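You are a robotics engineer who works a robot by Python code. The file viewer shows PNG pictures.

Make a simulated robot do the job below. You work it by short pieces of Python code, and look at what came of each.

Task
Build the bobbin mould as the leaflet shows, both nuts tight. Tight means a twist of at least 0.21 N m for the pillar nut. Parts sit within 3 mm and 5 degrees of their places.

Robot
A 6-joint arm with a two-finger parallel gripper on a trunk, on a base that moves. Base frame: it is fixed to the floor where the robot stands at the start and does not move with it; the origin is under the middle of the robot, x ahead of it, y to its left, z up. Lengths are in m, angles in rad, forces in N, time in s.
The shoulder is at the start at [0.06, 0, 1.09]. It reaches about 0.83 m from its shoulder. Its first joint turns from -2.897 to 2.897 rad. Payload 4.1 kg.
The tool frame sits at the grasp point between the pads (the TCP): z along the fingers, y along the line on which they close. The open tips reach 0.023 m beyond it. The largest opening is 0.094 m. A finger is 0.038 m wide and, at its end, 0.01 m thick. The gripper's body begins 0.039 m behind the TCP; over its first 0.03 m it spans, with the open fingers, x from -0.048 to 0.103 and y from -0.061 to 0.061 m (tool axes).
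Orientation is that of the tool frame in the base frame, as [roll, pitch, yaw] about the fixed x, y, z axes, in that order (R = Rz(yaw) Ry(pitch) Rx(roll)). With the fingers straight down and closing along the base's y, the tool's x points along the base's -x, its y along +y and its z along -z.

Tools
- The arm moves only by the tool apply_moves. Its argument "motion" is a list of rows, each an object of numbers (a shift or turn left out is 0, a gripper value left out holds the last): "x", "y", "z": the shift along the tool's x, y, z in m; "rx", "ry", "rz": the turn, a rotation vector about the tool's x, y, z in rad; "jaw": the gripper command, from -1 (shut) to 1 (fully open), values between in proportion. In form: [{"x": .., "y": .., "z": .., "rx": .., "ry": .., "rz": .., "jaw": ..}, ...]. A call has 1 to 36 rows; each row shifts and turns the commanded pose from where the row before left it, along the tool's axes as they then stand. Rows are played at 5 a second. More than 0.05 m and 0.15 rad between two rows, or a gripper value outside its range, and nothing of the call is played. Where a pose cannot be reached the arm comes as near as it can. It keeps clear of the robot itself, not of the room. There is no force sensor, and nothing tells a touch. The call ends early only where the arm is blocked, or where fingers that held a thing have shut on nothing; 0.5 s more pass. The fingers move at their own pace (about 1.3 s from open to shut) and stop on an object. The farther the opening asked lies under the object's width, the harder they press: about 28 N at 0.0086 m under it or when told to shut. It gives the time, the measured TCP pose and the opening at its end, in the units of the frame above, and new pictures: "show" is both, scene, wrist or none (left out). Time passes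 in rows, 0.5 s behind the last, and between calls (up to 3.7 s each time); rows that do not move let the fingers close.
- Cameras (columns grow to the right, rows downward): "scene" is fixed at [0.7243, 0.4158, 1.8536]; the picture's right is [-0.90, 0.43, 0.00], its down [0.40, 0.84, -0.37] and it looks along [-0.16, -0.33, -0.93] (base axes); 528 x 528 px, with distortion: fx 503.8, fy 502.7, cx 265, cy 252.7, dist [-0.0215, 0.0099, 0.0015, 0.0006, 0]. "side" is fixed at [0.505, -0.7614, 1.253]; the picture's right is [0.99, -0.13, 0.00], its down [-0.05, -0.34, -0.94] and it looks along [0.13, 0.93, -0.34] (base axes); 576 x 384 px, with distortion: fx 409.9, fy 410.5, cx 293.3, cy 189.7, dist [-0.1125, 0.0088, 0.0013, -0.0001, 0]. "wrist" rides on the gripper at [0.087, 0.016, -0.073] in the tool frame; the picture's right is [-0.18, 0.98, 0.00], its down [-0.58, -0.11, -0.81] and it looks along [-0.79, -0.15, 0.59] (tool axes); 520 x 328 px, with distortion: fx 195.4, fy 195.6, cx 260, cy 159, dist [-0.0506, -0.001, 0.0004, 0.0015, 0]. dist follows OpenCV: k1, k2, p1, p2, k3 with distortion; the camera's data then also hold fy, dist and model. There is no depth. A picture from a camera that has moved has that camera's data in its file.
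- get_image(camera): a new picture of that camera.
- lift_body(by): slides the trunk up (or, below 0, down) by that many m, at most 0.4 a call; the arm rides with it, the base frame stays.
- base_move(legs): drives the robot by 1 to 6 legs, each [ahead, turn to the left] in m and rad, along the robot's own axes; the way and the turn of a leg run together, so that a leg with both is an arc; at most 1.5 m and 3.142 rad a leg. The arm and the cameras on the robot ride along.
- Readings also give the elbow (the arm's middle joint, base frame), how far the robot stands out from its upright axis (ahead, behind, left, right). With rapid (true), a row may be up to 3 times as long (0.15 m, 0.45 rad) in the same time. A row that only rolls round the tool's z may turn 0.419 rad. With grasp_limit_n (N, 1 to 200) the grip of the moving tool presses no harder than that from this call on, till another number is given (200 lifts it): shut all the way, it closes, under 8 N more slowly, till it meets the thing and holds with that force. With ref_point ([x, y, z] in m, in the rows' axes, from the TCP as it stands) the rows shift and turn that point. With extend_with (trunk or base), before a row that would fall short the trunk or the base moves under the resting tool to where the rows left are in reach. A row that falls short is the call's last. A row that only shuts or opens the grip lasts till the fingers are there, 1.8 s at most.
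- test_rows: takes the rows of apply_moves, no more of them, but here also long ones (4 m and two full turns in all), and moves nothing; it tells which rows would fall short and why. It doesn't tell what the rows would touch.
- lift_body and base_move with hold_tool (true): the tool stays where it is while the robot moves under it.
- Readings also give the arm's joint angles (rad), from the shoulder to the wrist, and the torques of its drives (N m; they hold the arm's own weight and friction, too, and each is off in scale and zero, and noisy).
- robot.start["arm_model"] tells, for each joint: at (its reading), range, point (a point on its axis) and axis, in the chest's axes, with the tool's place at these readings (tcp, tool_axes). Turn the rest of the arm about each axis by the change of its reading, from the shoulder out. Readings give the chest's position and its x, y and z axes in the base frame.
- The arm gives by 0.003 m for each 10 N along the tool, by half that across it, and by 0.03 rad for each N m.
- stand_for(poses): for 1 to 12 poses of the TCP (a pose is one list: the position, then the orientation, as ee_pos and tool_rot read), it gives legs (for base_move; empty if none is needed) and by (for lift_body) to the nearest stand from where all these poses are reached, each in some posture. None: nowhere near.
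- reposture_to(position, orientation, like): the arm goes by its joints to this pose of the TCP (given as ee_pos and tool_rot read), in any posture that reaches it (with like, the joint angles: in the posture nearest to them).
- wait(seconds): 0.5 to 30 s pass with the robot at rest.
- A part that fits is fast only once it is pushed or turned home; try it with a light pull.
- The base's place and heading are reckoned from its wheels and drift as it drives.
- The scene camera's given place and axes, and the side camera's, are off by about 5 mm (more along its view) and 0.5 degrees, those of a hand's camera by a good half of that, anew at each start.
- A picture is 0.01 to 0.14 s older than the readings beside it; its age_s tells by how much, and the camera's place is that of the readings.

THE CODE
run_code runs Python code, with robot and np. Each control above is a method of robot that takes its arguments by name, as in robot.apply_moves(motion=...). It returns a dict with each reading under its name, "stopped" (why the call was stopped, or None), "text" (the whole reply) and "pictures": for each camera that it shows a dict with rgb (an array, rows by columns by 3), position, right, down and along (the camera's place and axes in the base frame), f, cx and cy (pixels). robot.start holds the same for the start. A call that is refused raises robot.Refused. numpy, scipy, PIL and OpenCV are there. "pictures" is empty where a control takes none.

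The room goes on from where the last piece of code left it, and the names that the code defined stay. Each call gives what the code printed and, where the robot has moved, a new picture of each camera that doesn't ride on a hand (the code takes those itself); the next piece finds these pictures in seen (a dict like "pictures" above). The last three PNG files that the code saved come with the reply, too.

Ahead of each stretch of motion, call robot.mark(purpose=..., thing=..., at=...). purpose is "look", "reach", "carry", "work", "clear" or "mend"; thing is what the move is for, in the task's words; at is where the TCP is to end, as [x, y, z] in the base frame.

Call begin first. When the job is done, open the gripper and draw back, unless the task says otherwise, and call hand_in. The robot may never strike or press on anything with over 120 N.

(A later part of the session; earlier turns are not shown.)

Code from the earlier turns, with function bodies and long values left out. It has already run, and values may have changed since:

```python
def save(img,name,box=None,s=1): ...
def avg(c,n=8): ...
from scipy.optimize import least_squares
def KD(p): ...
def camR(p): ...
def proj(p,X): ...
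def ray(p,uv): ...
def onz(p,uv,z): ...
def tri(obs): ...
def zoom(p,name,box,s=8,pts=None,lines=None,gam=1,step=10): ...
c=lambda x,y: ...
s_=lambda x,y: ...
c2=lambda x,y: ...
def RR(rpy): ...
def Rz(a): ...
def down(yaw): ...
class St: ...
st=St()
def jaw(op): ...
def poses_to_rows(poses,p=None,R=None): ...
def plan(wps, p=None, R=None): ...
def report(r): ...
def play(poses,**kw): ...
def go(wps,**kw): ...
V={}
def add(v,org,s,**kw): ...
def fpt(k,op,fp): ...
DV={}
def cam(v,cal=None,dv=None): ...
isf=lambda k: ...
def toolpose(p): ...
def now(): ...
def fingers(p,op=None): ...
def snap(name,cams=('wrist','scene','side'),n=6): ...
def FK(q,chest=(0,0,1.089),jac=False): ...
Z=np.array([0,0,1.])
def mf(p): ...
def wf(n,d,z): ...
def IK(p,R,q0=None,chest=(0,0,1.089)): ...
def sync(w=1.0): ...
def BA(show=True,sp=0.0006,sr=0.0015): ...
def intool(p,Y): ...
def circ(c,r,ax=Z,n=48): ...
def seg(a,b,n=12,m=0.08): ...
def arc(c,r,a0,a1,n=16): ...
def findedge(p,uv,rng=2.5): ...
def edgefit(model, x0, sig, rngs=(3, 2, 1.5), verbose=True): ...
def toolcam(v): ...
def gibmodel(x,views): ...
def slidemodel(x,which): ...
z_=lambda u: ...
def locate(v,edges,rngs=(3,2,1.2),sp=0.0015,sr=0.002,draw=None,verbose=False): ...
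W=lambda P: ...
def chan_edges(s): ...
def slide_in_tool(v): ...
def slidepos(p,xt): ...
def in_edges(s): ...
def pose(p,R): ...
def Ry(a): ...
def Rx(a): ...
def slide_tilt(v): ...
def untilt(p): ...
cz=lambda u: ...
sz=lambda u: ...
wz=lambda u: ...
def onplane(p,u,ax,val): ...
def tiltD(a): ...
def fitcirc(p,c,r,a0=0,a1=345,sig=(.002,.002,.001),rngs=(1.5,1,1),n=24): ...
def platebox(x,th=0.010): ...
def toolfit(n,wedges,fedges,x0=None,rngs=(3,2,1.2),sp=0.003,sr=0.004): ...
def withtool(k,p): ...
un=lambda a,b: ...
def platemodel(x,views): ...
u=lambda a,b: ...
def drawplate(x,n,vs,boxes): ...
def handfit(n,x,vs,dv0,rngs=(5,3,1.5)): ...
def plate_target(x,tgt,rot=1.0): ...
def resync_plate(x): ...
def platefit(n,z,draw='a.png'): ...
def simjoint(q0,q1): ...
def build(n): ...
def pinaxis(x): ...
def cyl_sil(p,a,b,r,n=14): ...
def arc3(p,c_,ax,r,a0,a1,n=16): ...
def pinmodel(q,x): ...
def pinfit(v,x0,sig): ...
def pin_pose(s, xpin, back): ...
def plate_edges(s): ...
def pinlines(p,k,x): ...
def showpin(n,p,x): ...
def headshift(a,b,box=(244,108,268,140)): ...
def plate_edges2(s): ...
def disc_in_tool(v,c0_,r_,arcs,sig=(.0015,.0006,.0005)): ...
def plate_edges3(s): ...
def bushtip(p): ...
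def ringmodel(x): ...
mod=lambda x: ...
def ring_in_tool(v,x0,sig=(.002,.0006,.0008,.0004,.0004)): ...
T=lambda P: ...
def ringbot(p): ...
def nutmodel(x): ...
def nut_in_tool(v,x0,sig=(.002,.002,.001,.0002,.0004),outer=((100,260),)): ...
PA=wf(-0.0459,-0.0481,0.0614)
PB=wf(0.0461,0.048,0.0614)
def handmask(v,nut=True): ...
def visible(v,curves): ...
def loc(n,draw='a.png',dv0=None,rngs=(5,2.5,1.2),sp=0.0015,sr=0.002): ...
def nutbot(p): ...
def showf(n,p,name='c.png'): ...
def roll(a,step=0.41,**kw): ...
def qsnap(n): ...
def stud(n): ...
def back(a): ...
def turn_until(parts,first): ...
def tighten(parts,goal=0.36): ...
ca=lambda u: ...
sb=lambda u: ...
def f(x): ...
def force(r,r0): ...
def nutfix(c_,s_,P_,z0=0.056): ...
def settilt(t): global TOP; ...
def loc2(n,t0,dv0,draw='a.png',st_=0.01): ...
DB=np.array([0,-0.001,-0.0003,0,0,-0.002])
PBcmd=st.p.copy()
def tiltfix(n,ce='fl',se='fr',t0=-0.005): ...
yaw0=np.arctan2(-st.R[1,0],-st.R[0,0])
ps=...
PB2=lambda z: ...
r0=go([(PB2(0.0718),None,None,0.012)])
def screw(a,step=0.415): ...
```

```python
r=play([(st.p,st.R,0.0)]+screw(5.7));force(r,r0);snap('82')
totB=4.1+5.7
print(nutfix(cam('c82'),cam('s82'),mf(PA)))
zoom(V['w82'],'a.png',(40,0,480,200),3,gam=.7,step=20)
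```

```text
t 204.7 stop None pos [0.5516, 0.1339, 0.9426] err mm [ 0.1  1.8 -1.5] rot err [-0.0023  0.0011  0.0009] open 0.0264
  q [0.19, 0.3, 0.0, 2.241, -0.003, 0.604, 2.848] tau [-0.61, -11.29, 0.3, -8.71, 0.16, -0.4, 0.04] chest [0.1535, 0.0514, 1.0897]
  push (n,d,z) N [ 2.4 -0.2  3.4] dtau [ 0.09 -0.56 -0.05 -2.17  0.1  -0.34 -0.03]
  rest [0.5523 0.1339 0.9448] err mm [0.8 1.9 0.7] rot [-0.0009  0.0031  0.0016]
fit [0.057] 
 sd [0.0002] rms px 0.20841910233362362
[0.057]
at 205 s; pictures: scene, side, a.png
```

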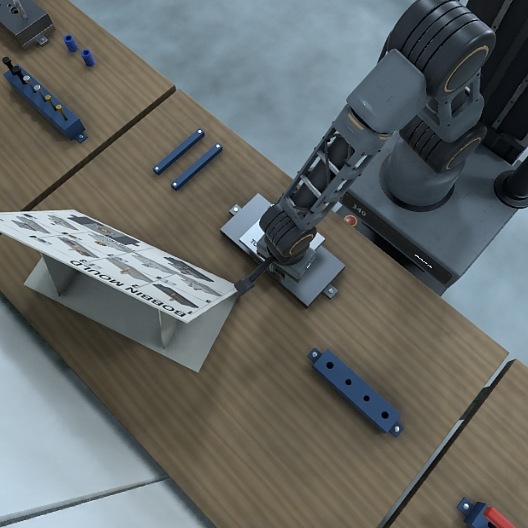

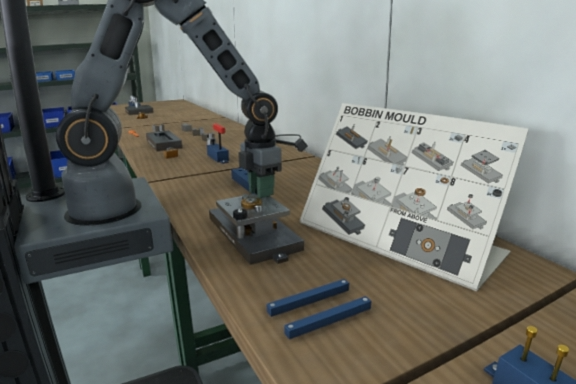

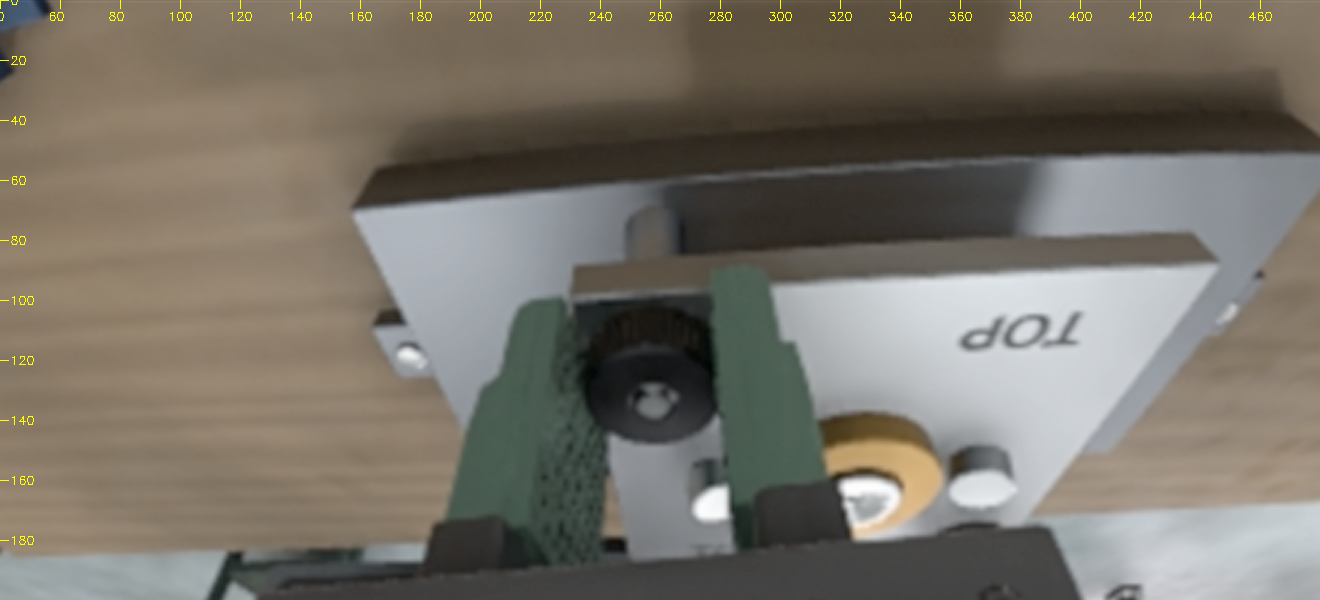

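```python
def back2(a): return [(st.p,st.R,0.035),(st.p,st.R,None)]+screw(-a)
def stroke(ab,af):
    ps=back2(ab); p_,R_=st.p,st.R
    st.p,st.R=ps[-1][0],ps[-1][1]
    ps+=[(st.p,st.R,0.0)]+screw(af)
    st.p,st.R=p_,R_
    return ps
for k in range(2):
    rb=play(back2(5.7))
    if rb['stopped']: break
    r=play([(st.p,st.R,0.0)]+screw(5.7));force(r,rb);totB+=5.7
    if r['stopped'] or abs(r['joint torques'][6])>0.2: break
snap('83');print(totB)
zoom(V['w83'],'a.png',(40,0,480,200),3,gam=.7,step=20)
```

```text
t 208.6 stop None pos [0.552, 0.1363, 0.9451] err mm [ 0.5  4.2 -0.1] rot err [-0.0056  0.0006  0.0081] open 0.0343
  q [0.187, 0.297, 0.0, 2.238, -0.007, 0.611, -2.854] tau [-0.33, -12.17, 0.29, -6.03, 0.11, 0.07, 0.03] chest [0.1538, 0.0516, 1.0897]
t 212.7 stop None pos [0.5517, 0.1352, 0.9439] err mm [ 0.2  3.1 -0.2] rot err [-0.0005 -0.0003  0.0029] open 0.0269
  q [0.19, 0.297, 0.0, 2.243, 0.0, 0.602, 2.845] tau [-0.19, -11.28, 0.82, -5.83, 0.14, -0.07, 0.01] chest [0.1539, 0.0515, 1.0896]
  push (n,d,z) N [ 0.8 -0.3 -2.7] dtau [ 0.14  0.89  0.53  0.2   0.03 -0.14 -0.02]
t 216.8 stop None pos [0.5507, 0.1347, 0.9446] err mm [-0.8  2.6 -0.6] rot err [-0.0034  0.0024  0.0031] open 0.0346
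  q [0.188, 0.297, 0.0, 2.243, -0.002, 0.604, -2.854] tau [-0.26, -11.57, 0.11, -6.76, 0.1, 0.01, -0.01] chest [0.1538, 0.0516, 1.0897]
t 220.7 stop None pos [0.5513, 0.134, 0.9438] err mm [-0.2  1.9 -0.3] rot err [ 0.0023 -0.0011  0.0009] open 0.0266
  q [0.192, 0.297, 0.0, 2.246, 0.002, 0.597, 2.845] tau [-0.41, -12.11, 0.37, -5.95, 0.16, -0.17, -0.06] chest [0.1538, 0.0516, 1.0897]
  push (n,d,z) N [ 0.5  0.4 -2.3] dtau [-0.15 -0.54  0.26  0.81  0.06 -0.18 -0.05]
  rest [0.5512 0.1333 0.9433] err mm [-0.3  1.3 -0.8] rot [ 0.0029 -0.0014 -0.0007]
21.2
at 221 s; pictures: scene, side, a.png
```

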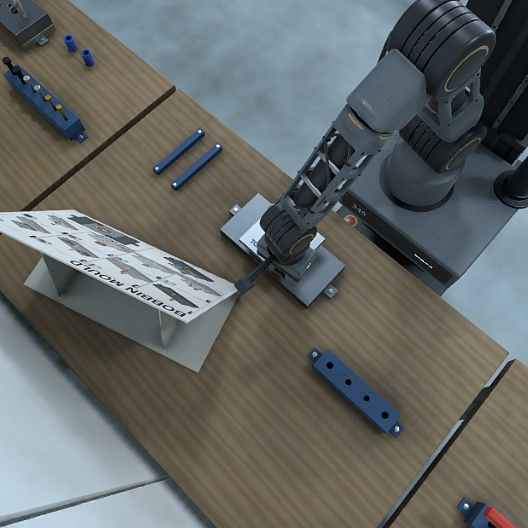

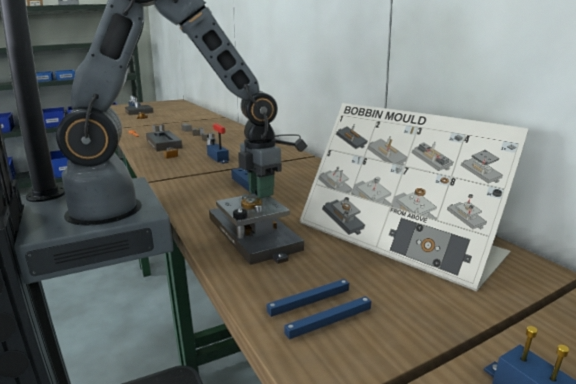

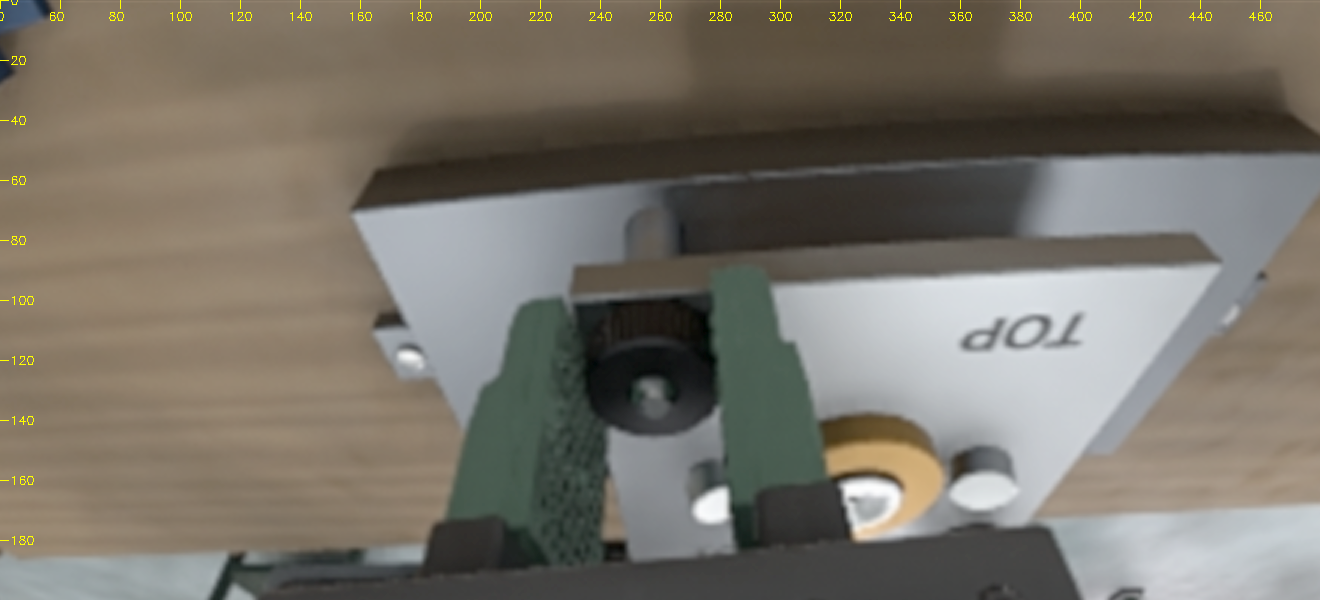

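```python
rb=play(back(5.7))
r=play([(st.p,st.R,0.0)]+screw(4.1));force(r,rb);totB+=4.1
snap('84');print(totB)
tiltfix('84')
zoom(V['w84'],'a.png',(40,0,480,200),3,gam=.7,step=20)
```

```text
t 225.0 stop None pos [0.5515, 0.1337, 0.9437] err mm [-0.   1.6 -0.4] rot err [-0.002   0.0053  0.0021] open 0.0347
  q [0.192, 0.302, 0.0, 2.241, 0.0, 0.606, -2.859] tau [-0.41, -11.24, 0.12, -6.73, 0.13, 0.15, 0.05] chest [0.1538, 0.0516, 1.0897]
t 228.1 stop None pos [0.55, 0.1338, 0.9414] err mm [-1.5  1.7 -1.9] rot err [ 0.0025 -0.0004  0.0019] open 0.0271
  q [0.19, 0.302, 0.0, 2.244, 0.002, 0.595, 1.243] tau [-0.88, -11.97, 0.48, -7.37, 0.49, -0.61, 0.15] chest [0.1537, 0.0513, 1.0897]
  push (n,d,z) N [ 4.2  1.6 -2.6] dtau [-0.47 -0.73  0.36 -0.64  0.36 -0.76  0.1 ]
  rest [0.5513 0.1346 0.9422] err mm [-0.2  2.6 -1. ] rot [ 0.0022 -0.0011  0.0015]
25.299999999999997
  plate [ 0.0003 -0.001   0.0435  0.0006  0.0041 -0.0134  0.011 ]
at 228 s; pictures: scene, side, a.png
```

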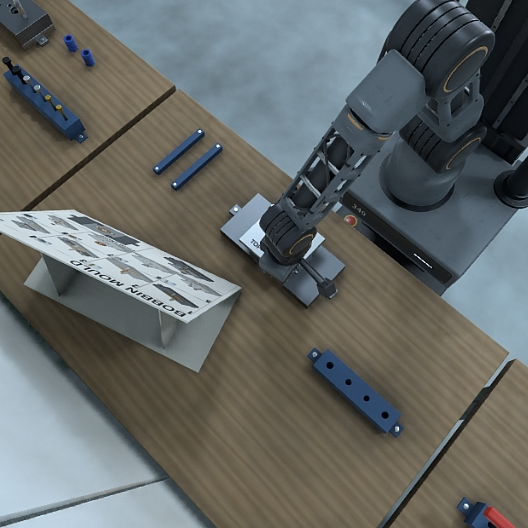

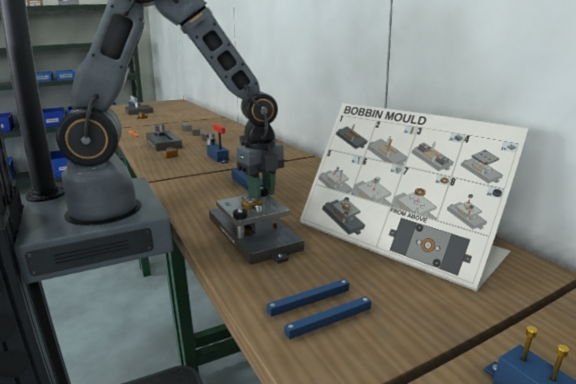

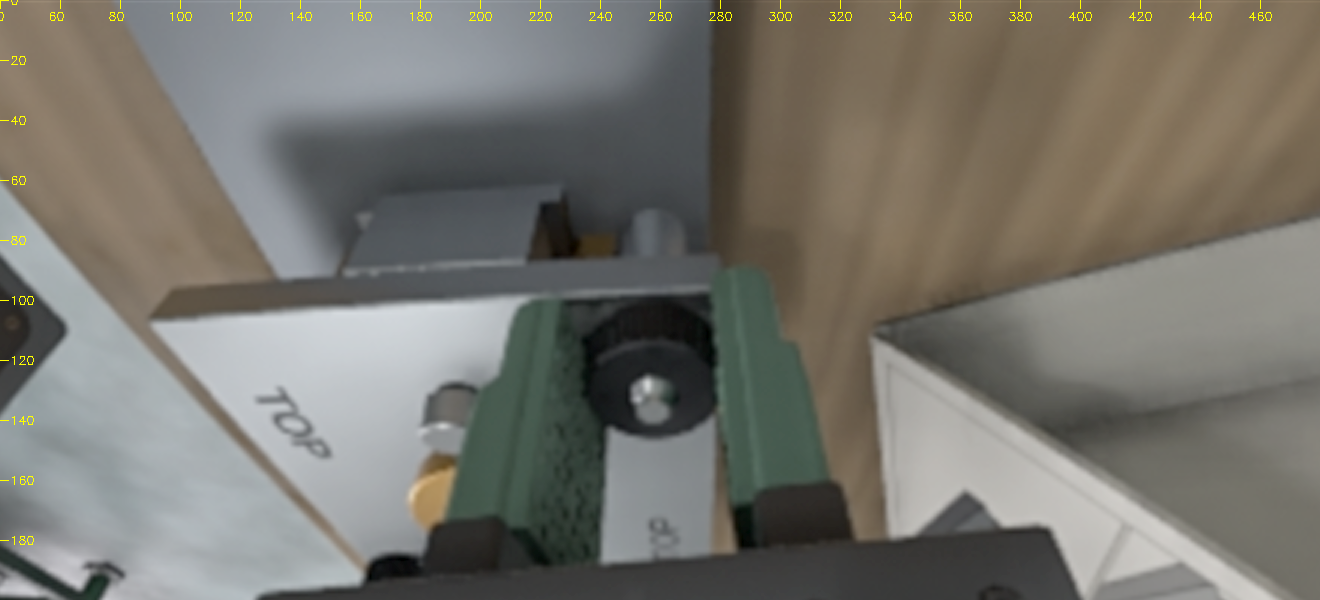

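```python
p=loc2('84',-0.004,DV['w81'],draw=None)
r=tighten([0.45,0.45,0.35,0.35],goal=0.36)
snap('85')
p=loc2('85',-0.004,DV['w81'])
```

```text
located w84 dv [-0.2 -2.2 -0.2 -1.3 -0.4 -5.5] tilt -0.0062 tcp [45.47 48.29 68.57]
t 229.0 stop None pos [0.5512, 0.1357, 0.9431] err mm [-0.3  3.6 -0.2] rot err [-0.0001  0.0016  0.0079] open 0.0268
  q [0.188, 0.302, 0.0, 2.243, 0.0, 0.597, 1.689] tau [-0.24, -11.84, 0.47, -7.17, 0.3, -0.38, 0.19] chest [0.1537, 0.0516, 1.0897]
  rest [0.5509 0.135  0.9425] err mm [-0.6  2.9 -0.8] rot [-0.0003  0.0023  0.009 ]
t 229.7 stop None pos [0.5515, 0.1349, 0.9425] err mm [-0.   2.8 -0.8] rot err [0.0006 0.0015 0.0069] open 0.0266
  q [0.19, 0.304, 0.0, 2.241, 0.002, 0.599, 2.138] tau [-0.61, -10.87, 0.12, -6.65, 0.4, -0.02, 0.17] chest [0.1538, 0.0515, 1.0897]
  rest [0.5514 0.1347 0.9433] err mm [-0.1  2.7 -0. ] rot [0.0005 0.0024 0.009 ]
t 230.5 stop None pos [0.5519, 0.1351, 0.9425] err mm [ 0.4  3.  -0.8] rot err [0.0011 0.0012 0.0059] open 0.027
  q [0.19, 0.304, 0.0, 2.241, 0.003, 0.597, 2.487] tau [-0.22, -10.94, 0.42, -5.95, 0.27, 0.01, 0.19] chest [0.1539, 0.0516, 1.0897]
  rest [0.5522 0.1347 0.9419] err mm [ 0.7  2.6 -1.3] rot [0.0007 0.0011 0.007 ]
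t 231.4 stop None pos [0.5519, 0.1354, 0.9418] err mm [ 0.4  3.3 -1.5] rot err [ 0.0013 -0.0038  0.0019] open 0.0267
  q [0.19, 0.302, 0.0, 2.243, 0.002, 0.593, 2.843] tau [-1.12, -11.31, 0.28, -4.63, 0.39, 0.41, 0.23] chest [0.1541, 0.0514, 1.0897]
  rest [0.5526 0.1344 0.9416] err mm [ 1.1  2.3 -1.7] rot [ 0.0035 -0.0028  0.0027]
[0.19, 0.17, 0.19, 0.23]
  rest [0.5526 0.1344 0.9416] err mm [ 1.1  2.3 -1.7] rot [ 0.0035 -0.0028  0.0027]
  located w85 dv [-0.5 -1.6  0.3 -1.6 -0.4 -8.6] tilt 0.0015 tcp [46.49 48.22 68.47]
at 231 s; pictures: scene, side, b.png, a.png
```

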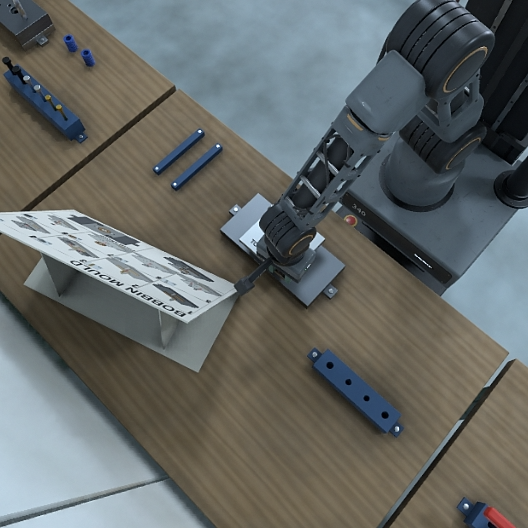

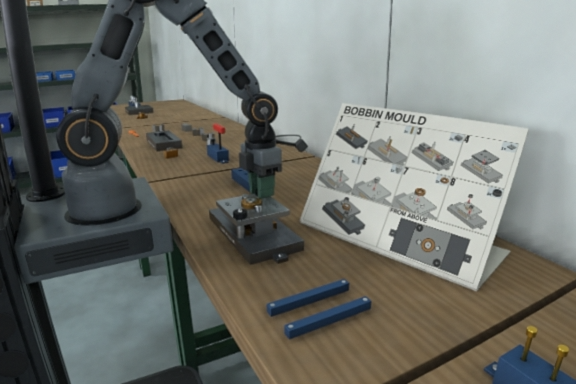

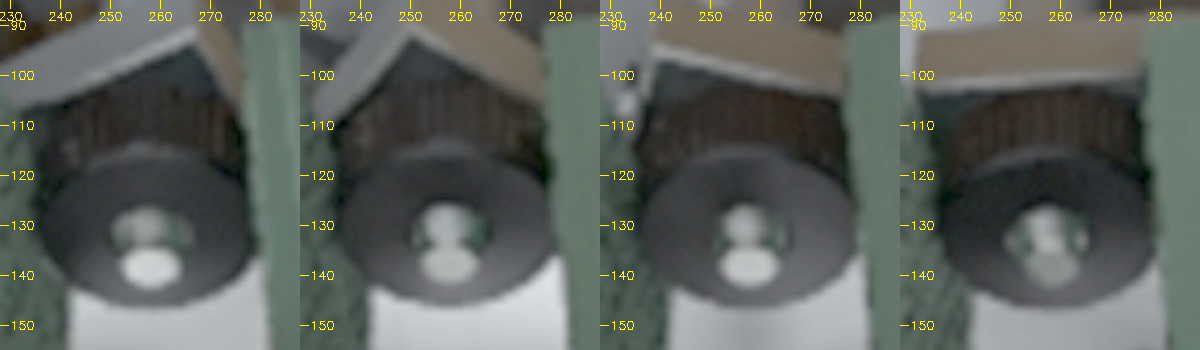

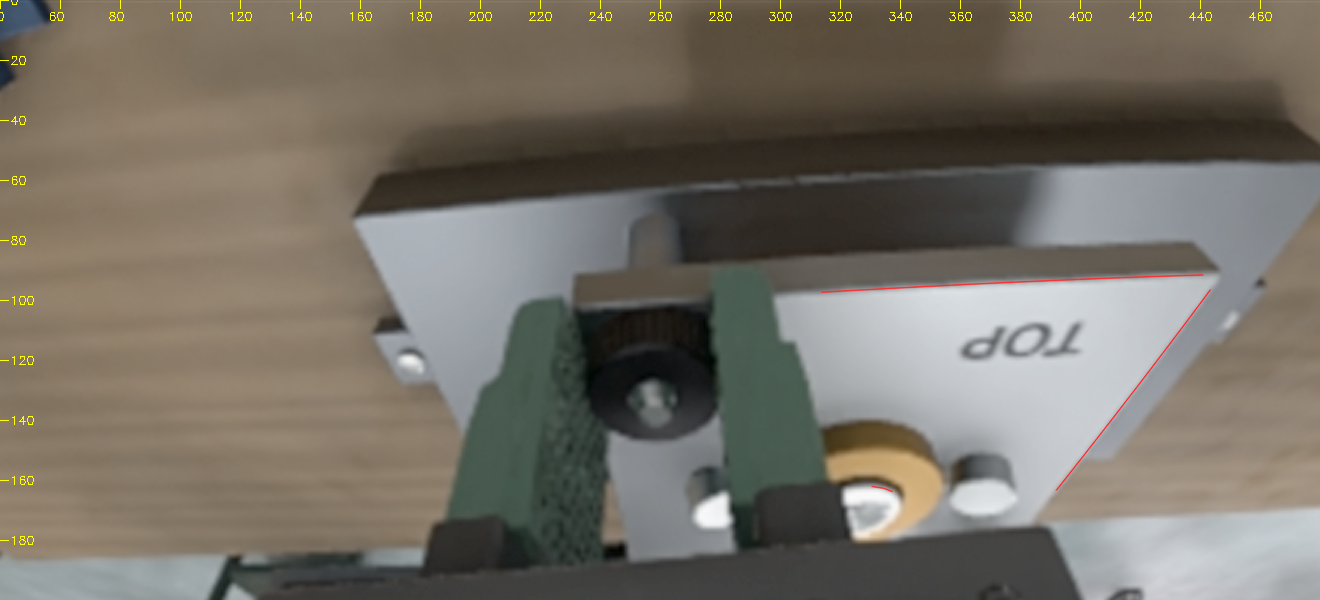

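```python
snap('85',n=16)
save(np.hstack([zoom(V['w'+k],None,(228,85,288,155),7,gam=.6) for k in ['82','83','85']]),'a.png')
from scipy.ndimage import map_coordinates
for k in ['82','83','85']:
    g=V['w'+k]['rgb'].astype(float).mean(2)
    print(k); print(np.round(g[95:152,256:260].mean(1)).astype(int))
r_=robot.get_image(camera='wrist'); print(r_['text'])
```

```text
rest [0.5526 0.1344 0.9416] err mm [ 1.1  2.3 -1.7] rot [ 0.0035 -0.0028  0.0027]
82
[ 52  57  64  51  32  16  12  10   7   7   8   8   8   8   8   8   8   8   9  12  18  23  20  13   8   8   8   8   7   7   7   6  16  46  68  67  59
  61  74  80  83  85  87  77  57  35  28  31  33  34  33  31  38  75 114 118 116]
83
[ 52  57  66  57  38  14   8   9  10  10  10  10   9  10   9   8   9  15  24  25  17   6   5   6   5   5   5   5   4   4  13  33  57  72  82  89  89
  80  64  61  61  62  62  58  51  40  36  36  35  36  61  96 110 115 115 115 115]
85
[ 50  50  50  51  59  68  55  33  12   8   9  10  10  10  10  11  10  10  12  15  19  18   9   5   5   5   5   5   5   4   4  16  43  70  89  92  92
  98 108 109  98  81  76  77  77  75  68  56  42  38  36  44  75  98 109 110 110]
taken
at 231 s; pictures: a.png
```

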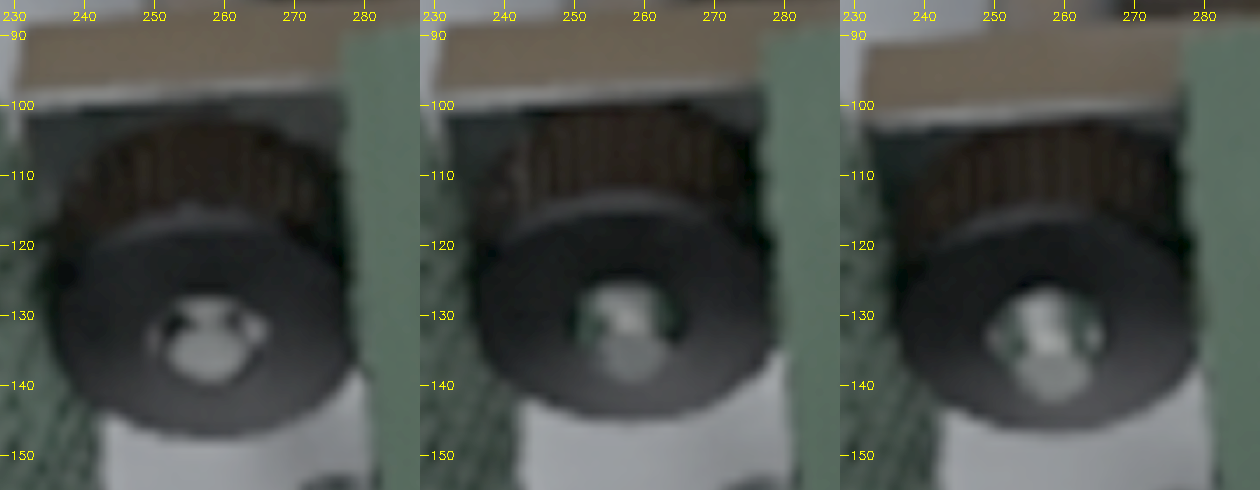

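```python
def knurl(v,P_,zt,dv0,show=False):
    DV[v]=np.array(dv0,float)
    p=cam(v);cpos=mf(p['position']);a0=np.degrees(np.arctan2(cpos[1]-P_[1],cpos[0]-P_[0]))
    # centre from the far top edge of the nut
    ex=np.array([np.cos(np.radians(a0)),np.sin(np.radians(a0))]);ey=np.array([-ex[1],ex[0]])
    c0=mf(p['tp'])[:2]
    m=lambda x:[(p,W(arc((*(c0+x[0]*ex+x[1]*ey),zt),.014,a0+180-42,a0+180+42,20)))]
    x=edgefit(m,[0,0],[.003,.003],(4,2,1),False);c=c0+x[0]*ex+x[1]*ey
    an=np.radians(a0+np.linspace(-50,50,201));zs=np.linspace(zt-0.0095,zt-0.0025,15)
    P=np.array([[c[0]+.014*np.cos(a),c[1]+.014*np.sin(a),z] for z in zs for a in an])
    uv=proj(p,W(P));g=p['rgb'].astype(float)@np.array([.4,.4,.2])
    im=map_coordinates(g,[uv[:,1],uv[:,0]],order=3).reshape(len(zs),len(an))
    return an,im,c
from scipy.ndimage import gaussian_filter1d
out=[];KN={}
for v,zt in [('w82',.0592),('w83',.057),('w84',.0562),('wt0',.0562),('wt1',.0562),('wt2',.0562),('wt3',.0562),('w85',.0562)]:
    an,im,c=knurl(v,mf(PB),zt,[-0.0003,-0.0019,0,-0.0014,-0.0004,-0.006])
    s=im.mean(0);s=s-gaussian_filter1d(s,14);w=np.hanning(len(s));KN[v]=(an,s)
    Ns=np.arange(16,80);A=np.array([(s*w*np.exp(-1j*n*an)).sum()/w.sum() for n in Ns])
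    k=np.argsort(-abs(A))[:3];print(v,np.round(c*1e3,2),[(Ns[i],round(abs(A[i]),2)) for i in k])
    out.append(np.kron(np.clip(128+(im-gaussian_filter1d(im,14,axis=1))*25,0,255),np.ones((4,5))))
save(np.dstack([np.vstack(out)]*3).astype(np.uint8),'a.png')
```

```text
w82 [44.49 47.56] [(np.int64(43), np.float64(0.24)), (np.int64(42), np.float64(0.23)), (np.int64(44), np.float64(0.22))]
w83 [45.1  47.44] [(np.int64(44), np.float64(0.33)), (np.int64(43), np.float64(0.31)), (np.int64(45), np.float64(0.3))]
w84 [45.59 48.55] [(np.int64(46), np.float64(0.19)), (np.int64(45), np.float64(0.19)), (np.int64(47), np.float64(0.18))]
wt0 [44.82 47.89] [(np.int64(38), np.float64(0.28)), (np.int64(37), np.float64(0.28)), (np.int64(39), np.float64(0.25))]
wt1 [44.12 47.67] [(np.int64(18), np.float64(0.35)), (np.int64(17), np.float64(0.34)), (np.int64(19), np.float64(0.34))]
wt2 [45.96 47.94] [(np.int64(40), np.float64(0.16)), (np.int64(41), np.float64(0.16)), (np.int64(39), np.float64(0.16))]
wt3 [46.45 47.79] [(np.int64(44), np.float64(0.3)), (np.int64(43), np.float64(0.29)), (np.int64(45), np.float64(0.29))]
w85 [46.44 47.78] [(np.int64(44), np.float64(0.29)), (np.int64(45), np.float64(0.29)), (np.int64(43), np.float64(0.28))]
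at 231 s; pictures: a.png
```

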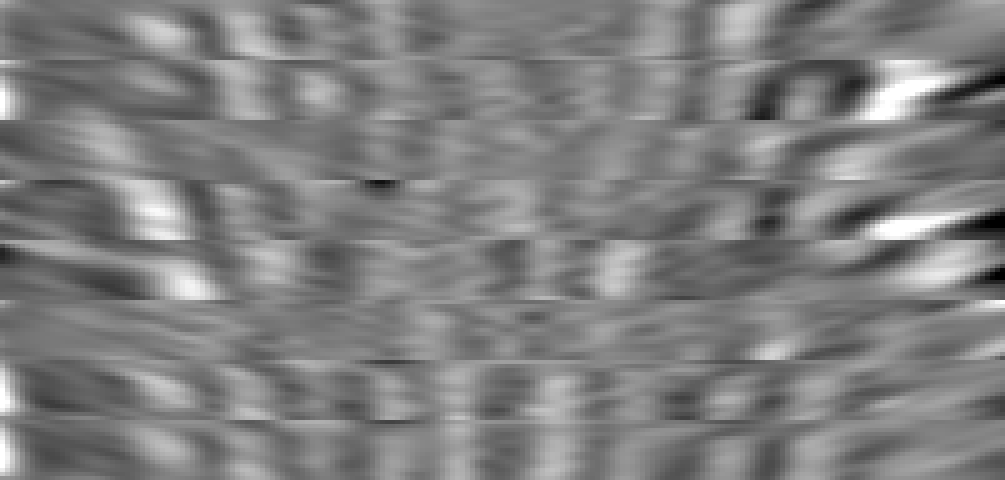

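```python
def avg(camn,n=12):
    ims=[]
    for i in range(n):
        p=robot.get_image(camera=camn)['pictures'][camn]; ims.append(p['rgb'].astype(float))
    return np.mean(ims,0)
S85=avg('side')
def shift(a,b,box,ax=(0,1)):
    x0,y0,x1,y1=box;yy,xx=np.mgrid[y0:y1,x0:x1].astype(float)
    from scipy.ndimage import gaussian_filter
    ga=gaussian_filter(np.array(a,float).mean(2),.6);gb=gaussian_filter(np.array(b,float).mean(2),.6)
    A=ga[y0:y1,x0:x1]
    f=lambda x:np.r_[(map_coordinates(gb,[yy+x[1],xx+x[0]],order=3)*x[2]+x[3]-A).ravel(),x[0]*(2 if 0 in ax else 300)]
    return least_squares(f,[0,0,1,0],loss='soft_l1',f_scale=3,diff_step=None).x[:2]
zoom(dict(V['s85'],rgb=S85.astype(np.uint8)),'a.png',(205,180,305,260),11,gam=.7,step=5)
boxes={'right edge near':(242,219,252,229),'right edge mid':(258,216,270,226),'right edge far':(277,209,291,221),'near edge':(218,203,230,217),'nutA top':(232,206,247,213),'base':(250,250,275,262)}
for k in ['79','80','82','83','84']:
    print(k,{n:round(float(shift(S85,V['s'+k]['rgb'],b,(1,))[1]),2) for n,b in boxes.items()})
```

```text
79 {'right edge near': 0.05, 'right edge mid': 0.02, 'right edge far': -0.12, 'near edge': -0.86, 'nutA top': -0.13, 'base': -0.01}
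80 {'right edge near': 0.02, 'right edge mid': -0.15, 'right edge far': -0.09, 'near edge': 0.07, 'nutA top': -0.02, 'base': -0.0}
82 {'right edge near': 0.04, 'right edge mid': 0.09, 'right edge far': -0.06, 'near edge': 0.08, 'nutA top': 0.02, 'base': -0.0}
83 {'right edge near': 0.03, 'right edge mid': 0.04, 'right edge far': -0.04, 'near edge': 0.09, 'nutA top': 0.01, 'base': -0.01}
84 {'right edge near': 0.03, 'right edge mid': -0.06, 'right edge far': 0.05, 'near edge': 0.0, 'nutA top': 0.03, 'base': -0.0}
at 231 s; pictures: a.png
```

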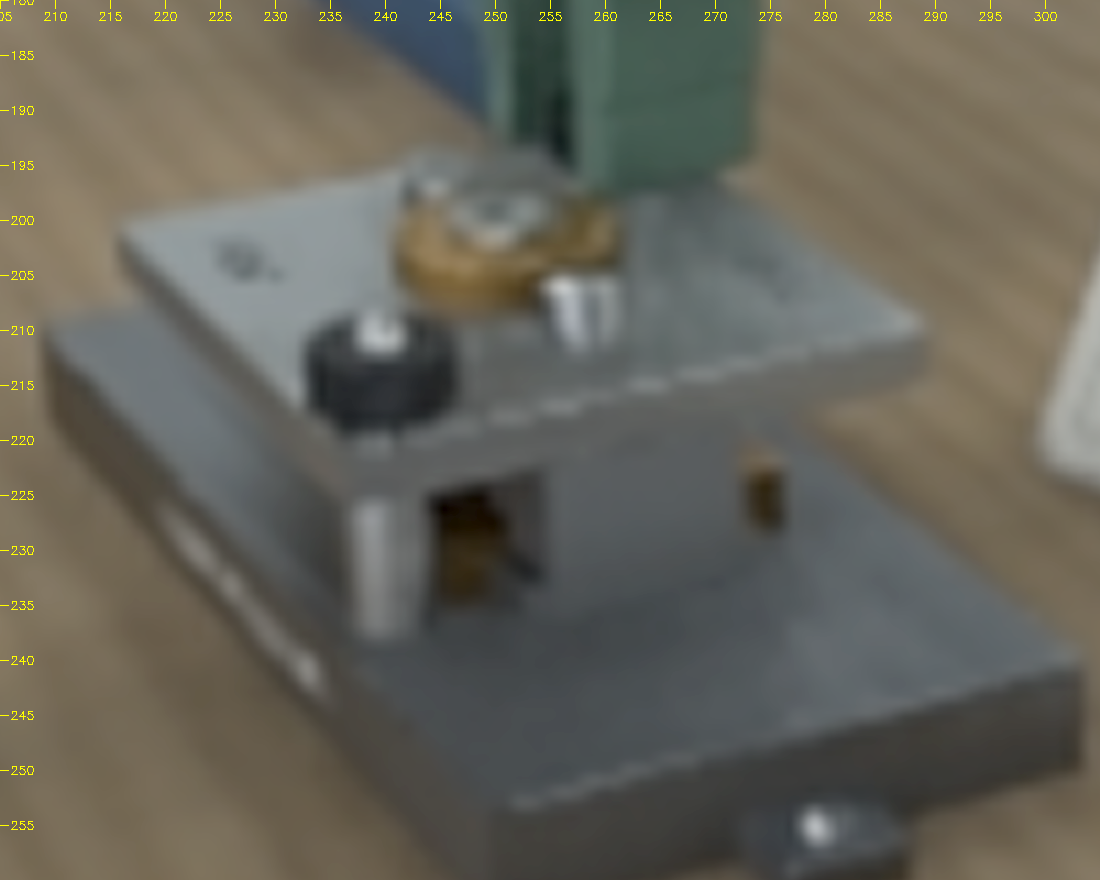

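```python
robot.mark(purpose='work',thing='pillar nut',at=list(map(float,st.p)))
rb=play(back(2.05))
r=play([(st.p,st.R,0.0)]+roll(2.05,0.415),grasp_limit_n=200);force(r,rb)
snap('86',n=16);S86=avg('side')
def nutgap(v):
    g=V[v]['rgb'].astype(float).mean(2)[95:156,256:260].mean(1);print(v,np.round(g).astype(int))
for k in ['w85','w86']: nutgap(k)
print({n:round(float(shift(S85,S86,b,(1,))[1]),2) for n,b in boxes.items()})
save(np.hstack([zoom(V['w'+k],None,(228,85,288,155),7,gam=.6) for k in ['83','85','86']]),'a.png')
```

```text
t 233.5 stop None pos [0.551, 0.1343, 0.9423] err mm [-0.5  2.2 -1. ] rot err [ 0.0015 -0.0023  0.0069] open 0.0349
  q [0.188, 0.3, 0.0, 2.243, 0.003, 0.597, 0.789] tau [-0.23, -11.82, 0.41, -6.13, 0.1, 0.02, 0.02] chest [0.1538, 0.0516, 1.0897]
t 235.7 stop None pos [0.5499, 0.133, 0.9427] err mm [-1.6  0.9 -0.6] rot err [-0.0033  0.0028  0.0099] open 0.0267
  q [0.19, 0.302, 0.0, 2.241, -0.003, 0.602, 2.841] tau [-0.35, -11.41, 0.55, -6.33, 0.16, -0.07, 0.24] chest [0.1538, 0.0516, 1.0897]
  push (n,d,z) N [ 0.7  0.3 -0.8] dtau [-0.12  0.41  0.14 -0.2   0.06 -0.09  0.22]
  rest [0.5511 0.1329 0.9426] err mm [-0.4  0.8 -0.7] rot [-0.002   0.0028  0.0096]
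w85 [ 50  50  50  51  59  68  55  33  12   8   9  10  10  10  10  11  10  10  12  15  19  18   9   5   5   5   5   5   5   4   4  16  43  70  89  92  92
  98 108 109  98  81  76  77  77  75  68  56  42  38  36  44  75  98 109 110 110 110 110 110 110]
w86 [ 50  51  57  72  63  28   9   9  10  10   9   9   9   9   9   8   8  15  24  25  16   6   4   5   5   5   5   5   4   9  32  56  71  84  95 100 102
  98  86  67  57  58  59  59  57  48  41  36  35  38  66 103 114 116 115 114 115 115 114 113 112]
{'right edge near': 0.01, 'right edge mid': -0.02, 'right edge far': -0.0, 'near edge': 0.0, 'nutA top': -0.0, 'base': -0.0}
at 236 s; pictures: scene, side, a.png
```

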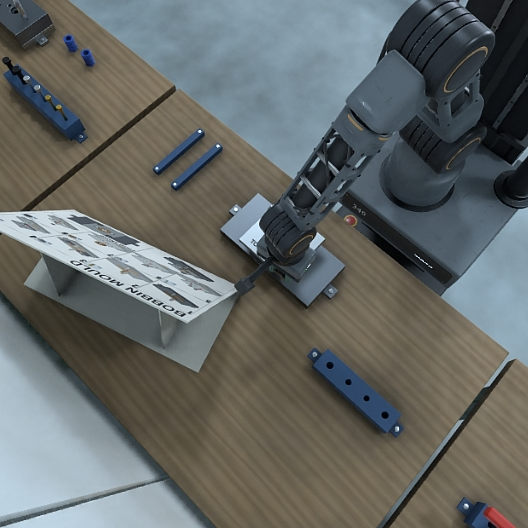

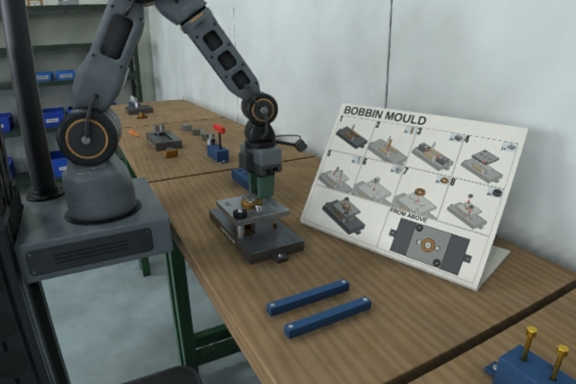

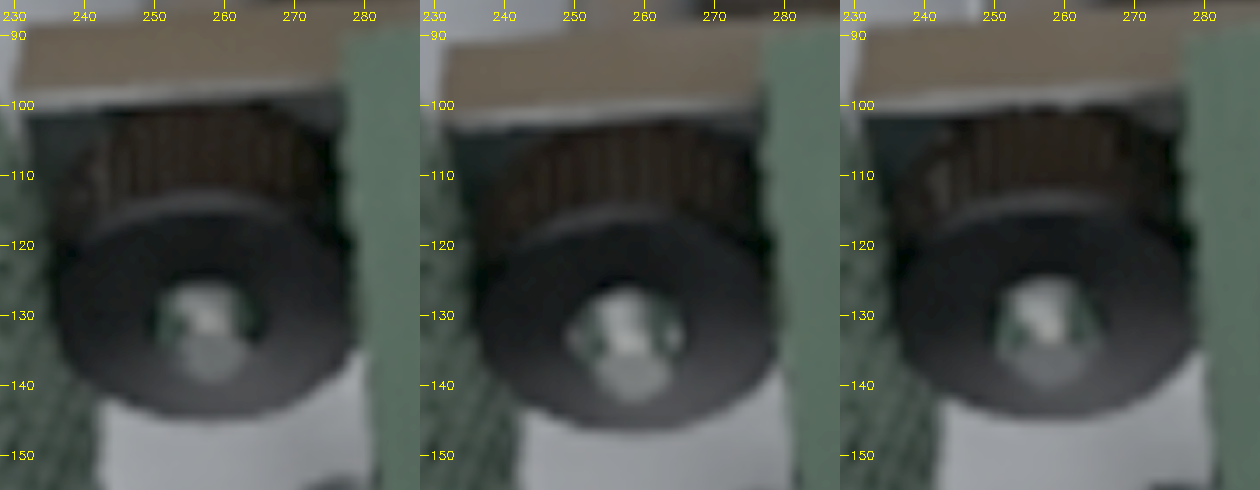

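```python
ks=[k for k in ['w74','w75','w76','w77','w78','w79','w86'] if k in V]
for k in ks: print(k,np.round(mf(V[k]['tp'])*1e3,1),V[k]['op'],round(float(np.arctan2(-V[k]['tR'][1,0],-V[k]['tR'][0,0])),2));nutgap(k)
save(np.hstack([zoom(V[k],None,(232,95,284,155),4,gam=.6) for k in ks]),'a.png')
print(np.arctan2(-st.R[1,0],-st.R[0,0]))
```

```text
w74 [46.1 49.  88.4] 0.0272 3.03
w74 [ 68  66  57  36  20  18  19  18  18  18  18  18  18  18  19  22  24  20  13  11  12  12  12  11  11  11  11  12  13   6   3   2   3   2   3   3   3
   3   4  17  32  45  46  46  46  45  44  41  54 100 128 129 126 124 124 123 123 122 118 113 106]
w75 [45.2 50.7 83.9] 0.0272 3.03
w75 [  9   6  13  17  18  17  16  16  16  16  16  16  15  15  14  14  19  18  12  12  12  12  11  11  11  10  11  12  12   5   0   0   0   0   0   0   0
   0   4  17  33  46  46  46  46  45  44  41  54  99 127 128 125 124 123 122 121 120 119 118 116]
w76 [45.  49.8 76.1] 0.0272 3.03
w76 [  8   8   9  10  11  12  12  12  12  13  13  13  13  13  14  17  22  20  15  12  11  11  11  11  10  10  12  16  18  32  86 136 140 137 138 143 141
 107  45  12  25  37  42  44  45  44  43  40  52  95 122 125 124 122 122 121 120 118 117 116 116]
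w77 [46.2 48.7 74.2] 0.0272 -1.07
w77 [ 43  26  22  13   6   5   6   6   6   6   6   6   6   7  11  19  28  28  22  19  18  18  17  16  16  16  16  20  24  20  34  64  98 111 115 117 118
 110  90  47  17  20  24  25  25  25  23  19  36  83 113 119 119 119 119 119 119 120 120 121 121]
w78 [-45.2 -47.4  84.1] 0.0381 -1.91
w78 [ 26  25  16  12  12  11  11  11  11   9   9  27  63  98 121 129 126 103  69  66 103 139 148 147 146 145 132 105  74  67  69  68  69  78  83  80  77
  78  79  81  83  84  85  86  86  87  87  87  88  90  96 108 125 136 142 144 144 146 147 147 148]
w79 [-46.4 -46.1  71.3] 0.0268 1.79
w79 [ 27  26  23  17  14  14  14  14  14  14  15  15  15  15  18  26  33  29  19  16  16  16  16  15  14  12  18  52  98 131 144 138 117  95  78  81 120
 146 148 148 149 144 114  70  30  18  19  28  52  82 100 101 100 100 100 101 102 103 103 103 104]
w86 [45.6 48.7 69.1] 0.0267 -2.66
w86 [ 50  51  57  72  63  28   9   9  10  10   9   9   9   9   9   8   8  15  24  25  16   6   4   5   5   5   5   5   4   9  32  56  71  84  95 100 102
  98  86  67  57  58  59  59  57  48  41  36  35  38  66 103 114 116 115 114 115 115 114 113 112]
-2.669486383429939
at 236 s; pictures: a.png
```

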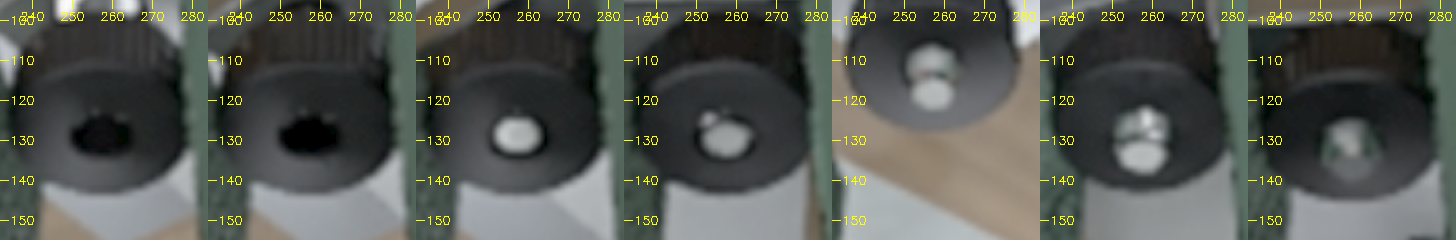

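```python
PA2=lambda z: wf(-.0461,-.0484,z)
robot.mark(purpose='reach',thing='pillar nut',at=list(map(float,PA2(0.0705))))
pts=[PB2(0.080),PB2(0.092)]
a,b=PB2(0.102),PA2(0.102)
pts+=[a+(b-a)*t for t in (0.05,0.2,0.4,0.6,0.8,0.95)]+[PA2(0.097),PA2(0.091),PA2(0.086)]
tot=4.44
ps=[(q,st.R@Rz(-tot*(i+1)/len(pts)),None) for i,q in enumerate(pts)]
t=robot.test_rows(motion=poses_to_rows(ps))['text'];print(t[:300])
if 'every row' in t:
    r0=play([(st.p,st.R,0.038)]+ps,rapid=True);snap('87')
    p=loc2('87',-0.003,DV['w79'] if 'w79' in DV else DB)
    tiltfix('87');print(nutfix(cam('c87'),cam('s87'),mf(PB)))
```

```text
every row is in reach
t 238.8 stop None pos [0.5003, 0.0127, 0.9582] err mm [ 0.1  3.3 -1.2] rot err [0.004  0.0002 0.0051] open 0.0377
  q [0.576, 0.136, 0.0, 2.412, 0.002, 0.593, -1.986] tau [-0.39, -9.05, 0.13, -5.75, 0.05, 0.07, 0.03] chest [0.1538, 0.0515, 1.0897]
  rest [0.5001 0.0122 0.9595] err mm [-0.1  2.8  0.1] rot [ 0.0012 -0.002   0.0055]
  located w87 dv [-0.4 -1.9  0.  -0.1  0.1 -4.7] tilt 0.0079 tcp [-46.25 -47.34  86.09]
  plate [ 0.0001 -0.0005  0.0438  0.0064  0.003  -0.005   0.011 ]
fit [0.0575] 
 sd [0.0002] rms px 0.13455146708377452
[0.0575]
at 239 s; pictures: scene, side, a.png
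```

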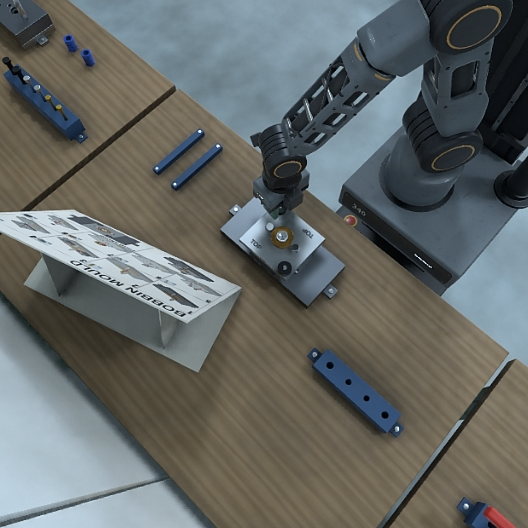

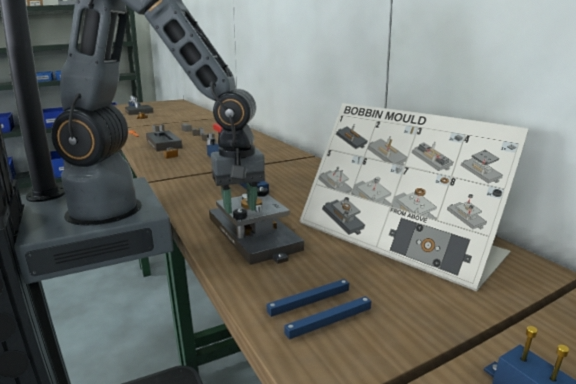

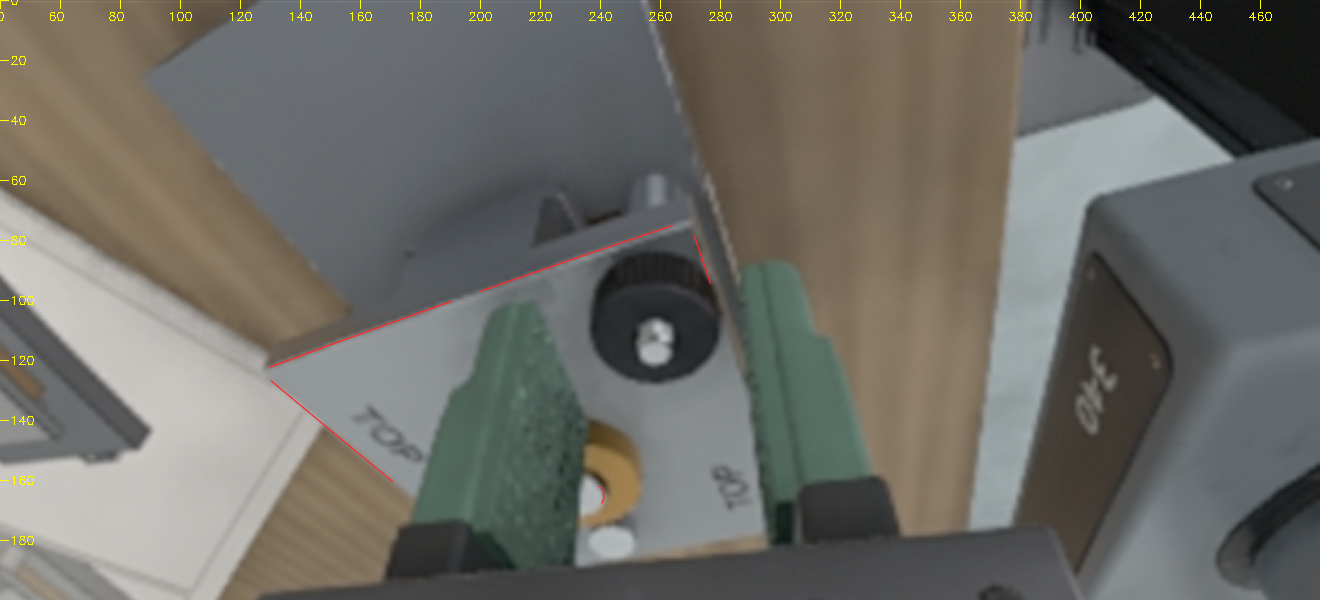

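```python
S87=avg('side')
r0=go([(wf(-.0460,-.0488,0.0703),None,None,0.009)])
robot.mark(purpose='work',thing='pillar nut',at=list(map(float,st.p)))
r=play([(st.p,st.R,0.0)]+screw(1.65));force(r,r0);snap('88',n=12);S88=avg('side')
bx2={'right edge far':(277,209,291,221),'far edge':(274,198,288,210),'base':(250,250,275,262)}
print({n:round(float(shift(S87,S88,b,(1,))[1]),2) for n,b in bx2.items()})
nutgap('w88')
save(np.hstack([zoom(V['w'+k],None,(228,85,288,155),7,gam=.6) for k in ['79','88']]),'a.png')
```

```text
t 239.6 stop None pos [0.5008, 0.0113, 0.9417] err mm [ 0.4  2.2 -2. ] rot err [0.0018 0.001  0.0011] open 0.0377
  q [0.579, 0.185, 0.0, 2.417, 0.002, 0.539, -1.986] tau [-0.37, -10.22, 0.42, -6.01, 0.07, 0.12, 0.05] chest [0.154, 0.0515, 1.0897]
t 241.5 stop None pos [0.5011, 0.0118, 0.9417] err mm [ 0.7  2.7 -1.7] rot err [-0.0038  0.0015  0.0061] open 0.0269
  q [0.576, 0.187, 0.0, 2.416, -0.003, 0.539, -0.332] tau [-0.1, -9.11, 0.32, -5.7, 0.39, 0.13, 0.22] chest [0.1538, 0.0515, 1.0897]
  push (n,d,z) N [ 0.7  0.9 -2.5] dtau [ 0.27  1.11 -0.1   0.31  0.32  0.01  0.17]
  rest [0.4989 0.012  0.9441] err mm [-1.5  2.9  0.7] rot [-0.004   0.0005  0.0064]
{'right edge far': -0.03, 'far edge': -0.01, 'base': -0.02}
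w88 [ 99 136 147  99  45  14  10  12  13  13  12  12  12  12  12  11  10  16  23  21  18  16  16  16  16  16  15  14  11  32  89 142 146 142 135 122 112
 112 121 136 143 143 145 145 127  72  30  19  18  23  59 102 106 104 103 101  98  95  90  87  84]
at 242 s; pictures: scene, side, a.png
```

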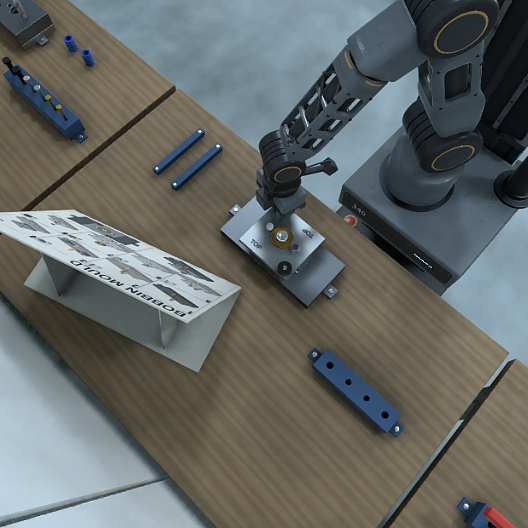

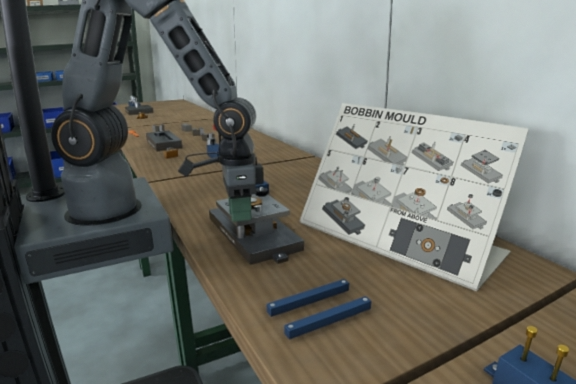

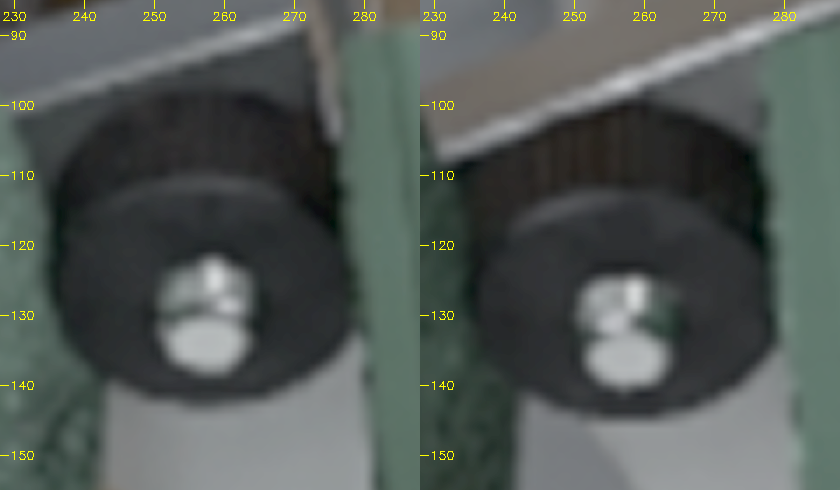

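```python
r=play(roll(2.05,0.415));force(r,r0);snap('89',n=12);S89=avg('side')
print({n:round(float(shift(S87,S89,b,(1,))[1]),2) for n,b in bx2.items()})
nutgap('w89')
p=loc2('89',-0.003,DV['w87'],draw='b.png')
save(np.hstack([zoom(V['w'+k],None,(228,85,288,155),7,gam=.6) for k in ['79','88','89']]),'a.png')
```

```text
t 243.0 stop None pos [0.5007, 0.0116, 0.9415] err mm [ 0.3  2.5 -1.9] rot err [-0.      0.0028  0.0089] open 0.0266
  q [0.579, 0.188, 0.0, 2.416, 0.002, 0.541, 1.709] tau [-0.29, -9.83, 0.18, -5.88, 0.31, -0.1, 0.17] chest [0.1538, 0.0516, 1.0897]
  push (n,d,z) N [ 1.5  0.3 -2.7] dtau [ 0.08  0.39 -0.24  0.13  0.24 -0.22  0.12]
  rest [0.4997 0.0114 0.9425] err mm [-0.7  2.3 -0.9] rot [0.0019 0.004  0.009 ]
{'right edge far': -0.01, 'far edge': -0.02, 'base': 0.0}
w89 [ 36  34  33  33  27  18  13  12  13  13  13  13  14  14  14  14  14  16  21  23  17   9   8   8   8   8   8   7   6  12  40  71  91 107 116 115 101
  87  82  99 109 110 109 109 104  86  63  47  44  45  57  76  86  89  89  88  88  90  98 117 136]
  located w89 dv [ 0.5 -1.9  0.1 -0.5 -0.1 -4.3] tilt -0.0035 tcp [-45.96 -48.29  69.14]
at 243 s; pictures: scene, side, b.png, a.png
```

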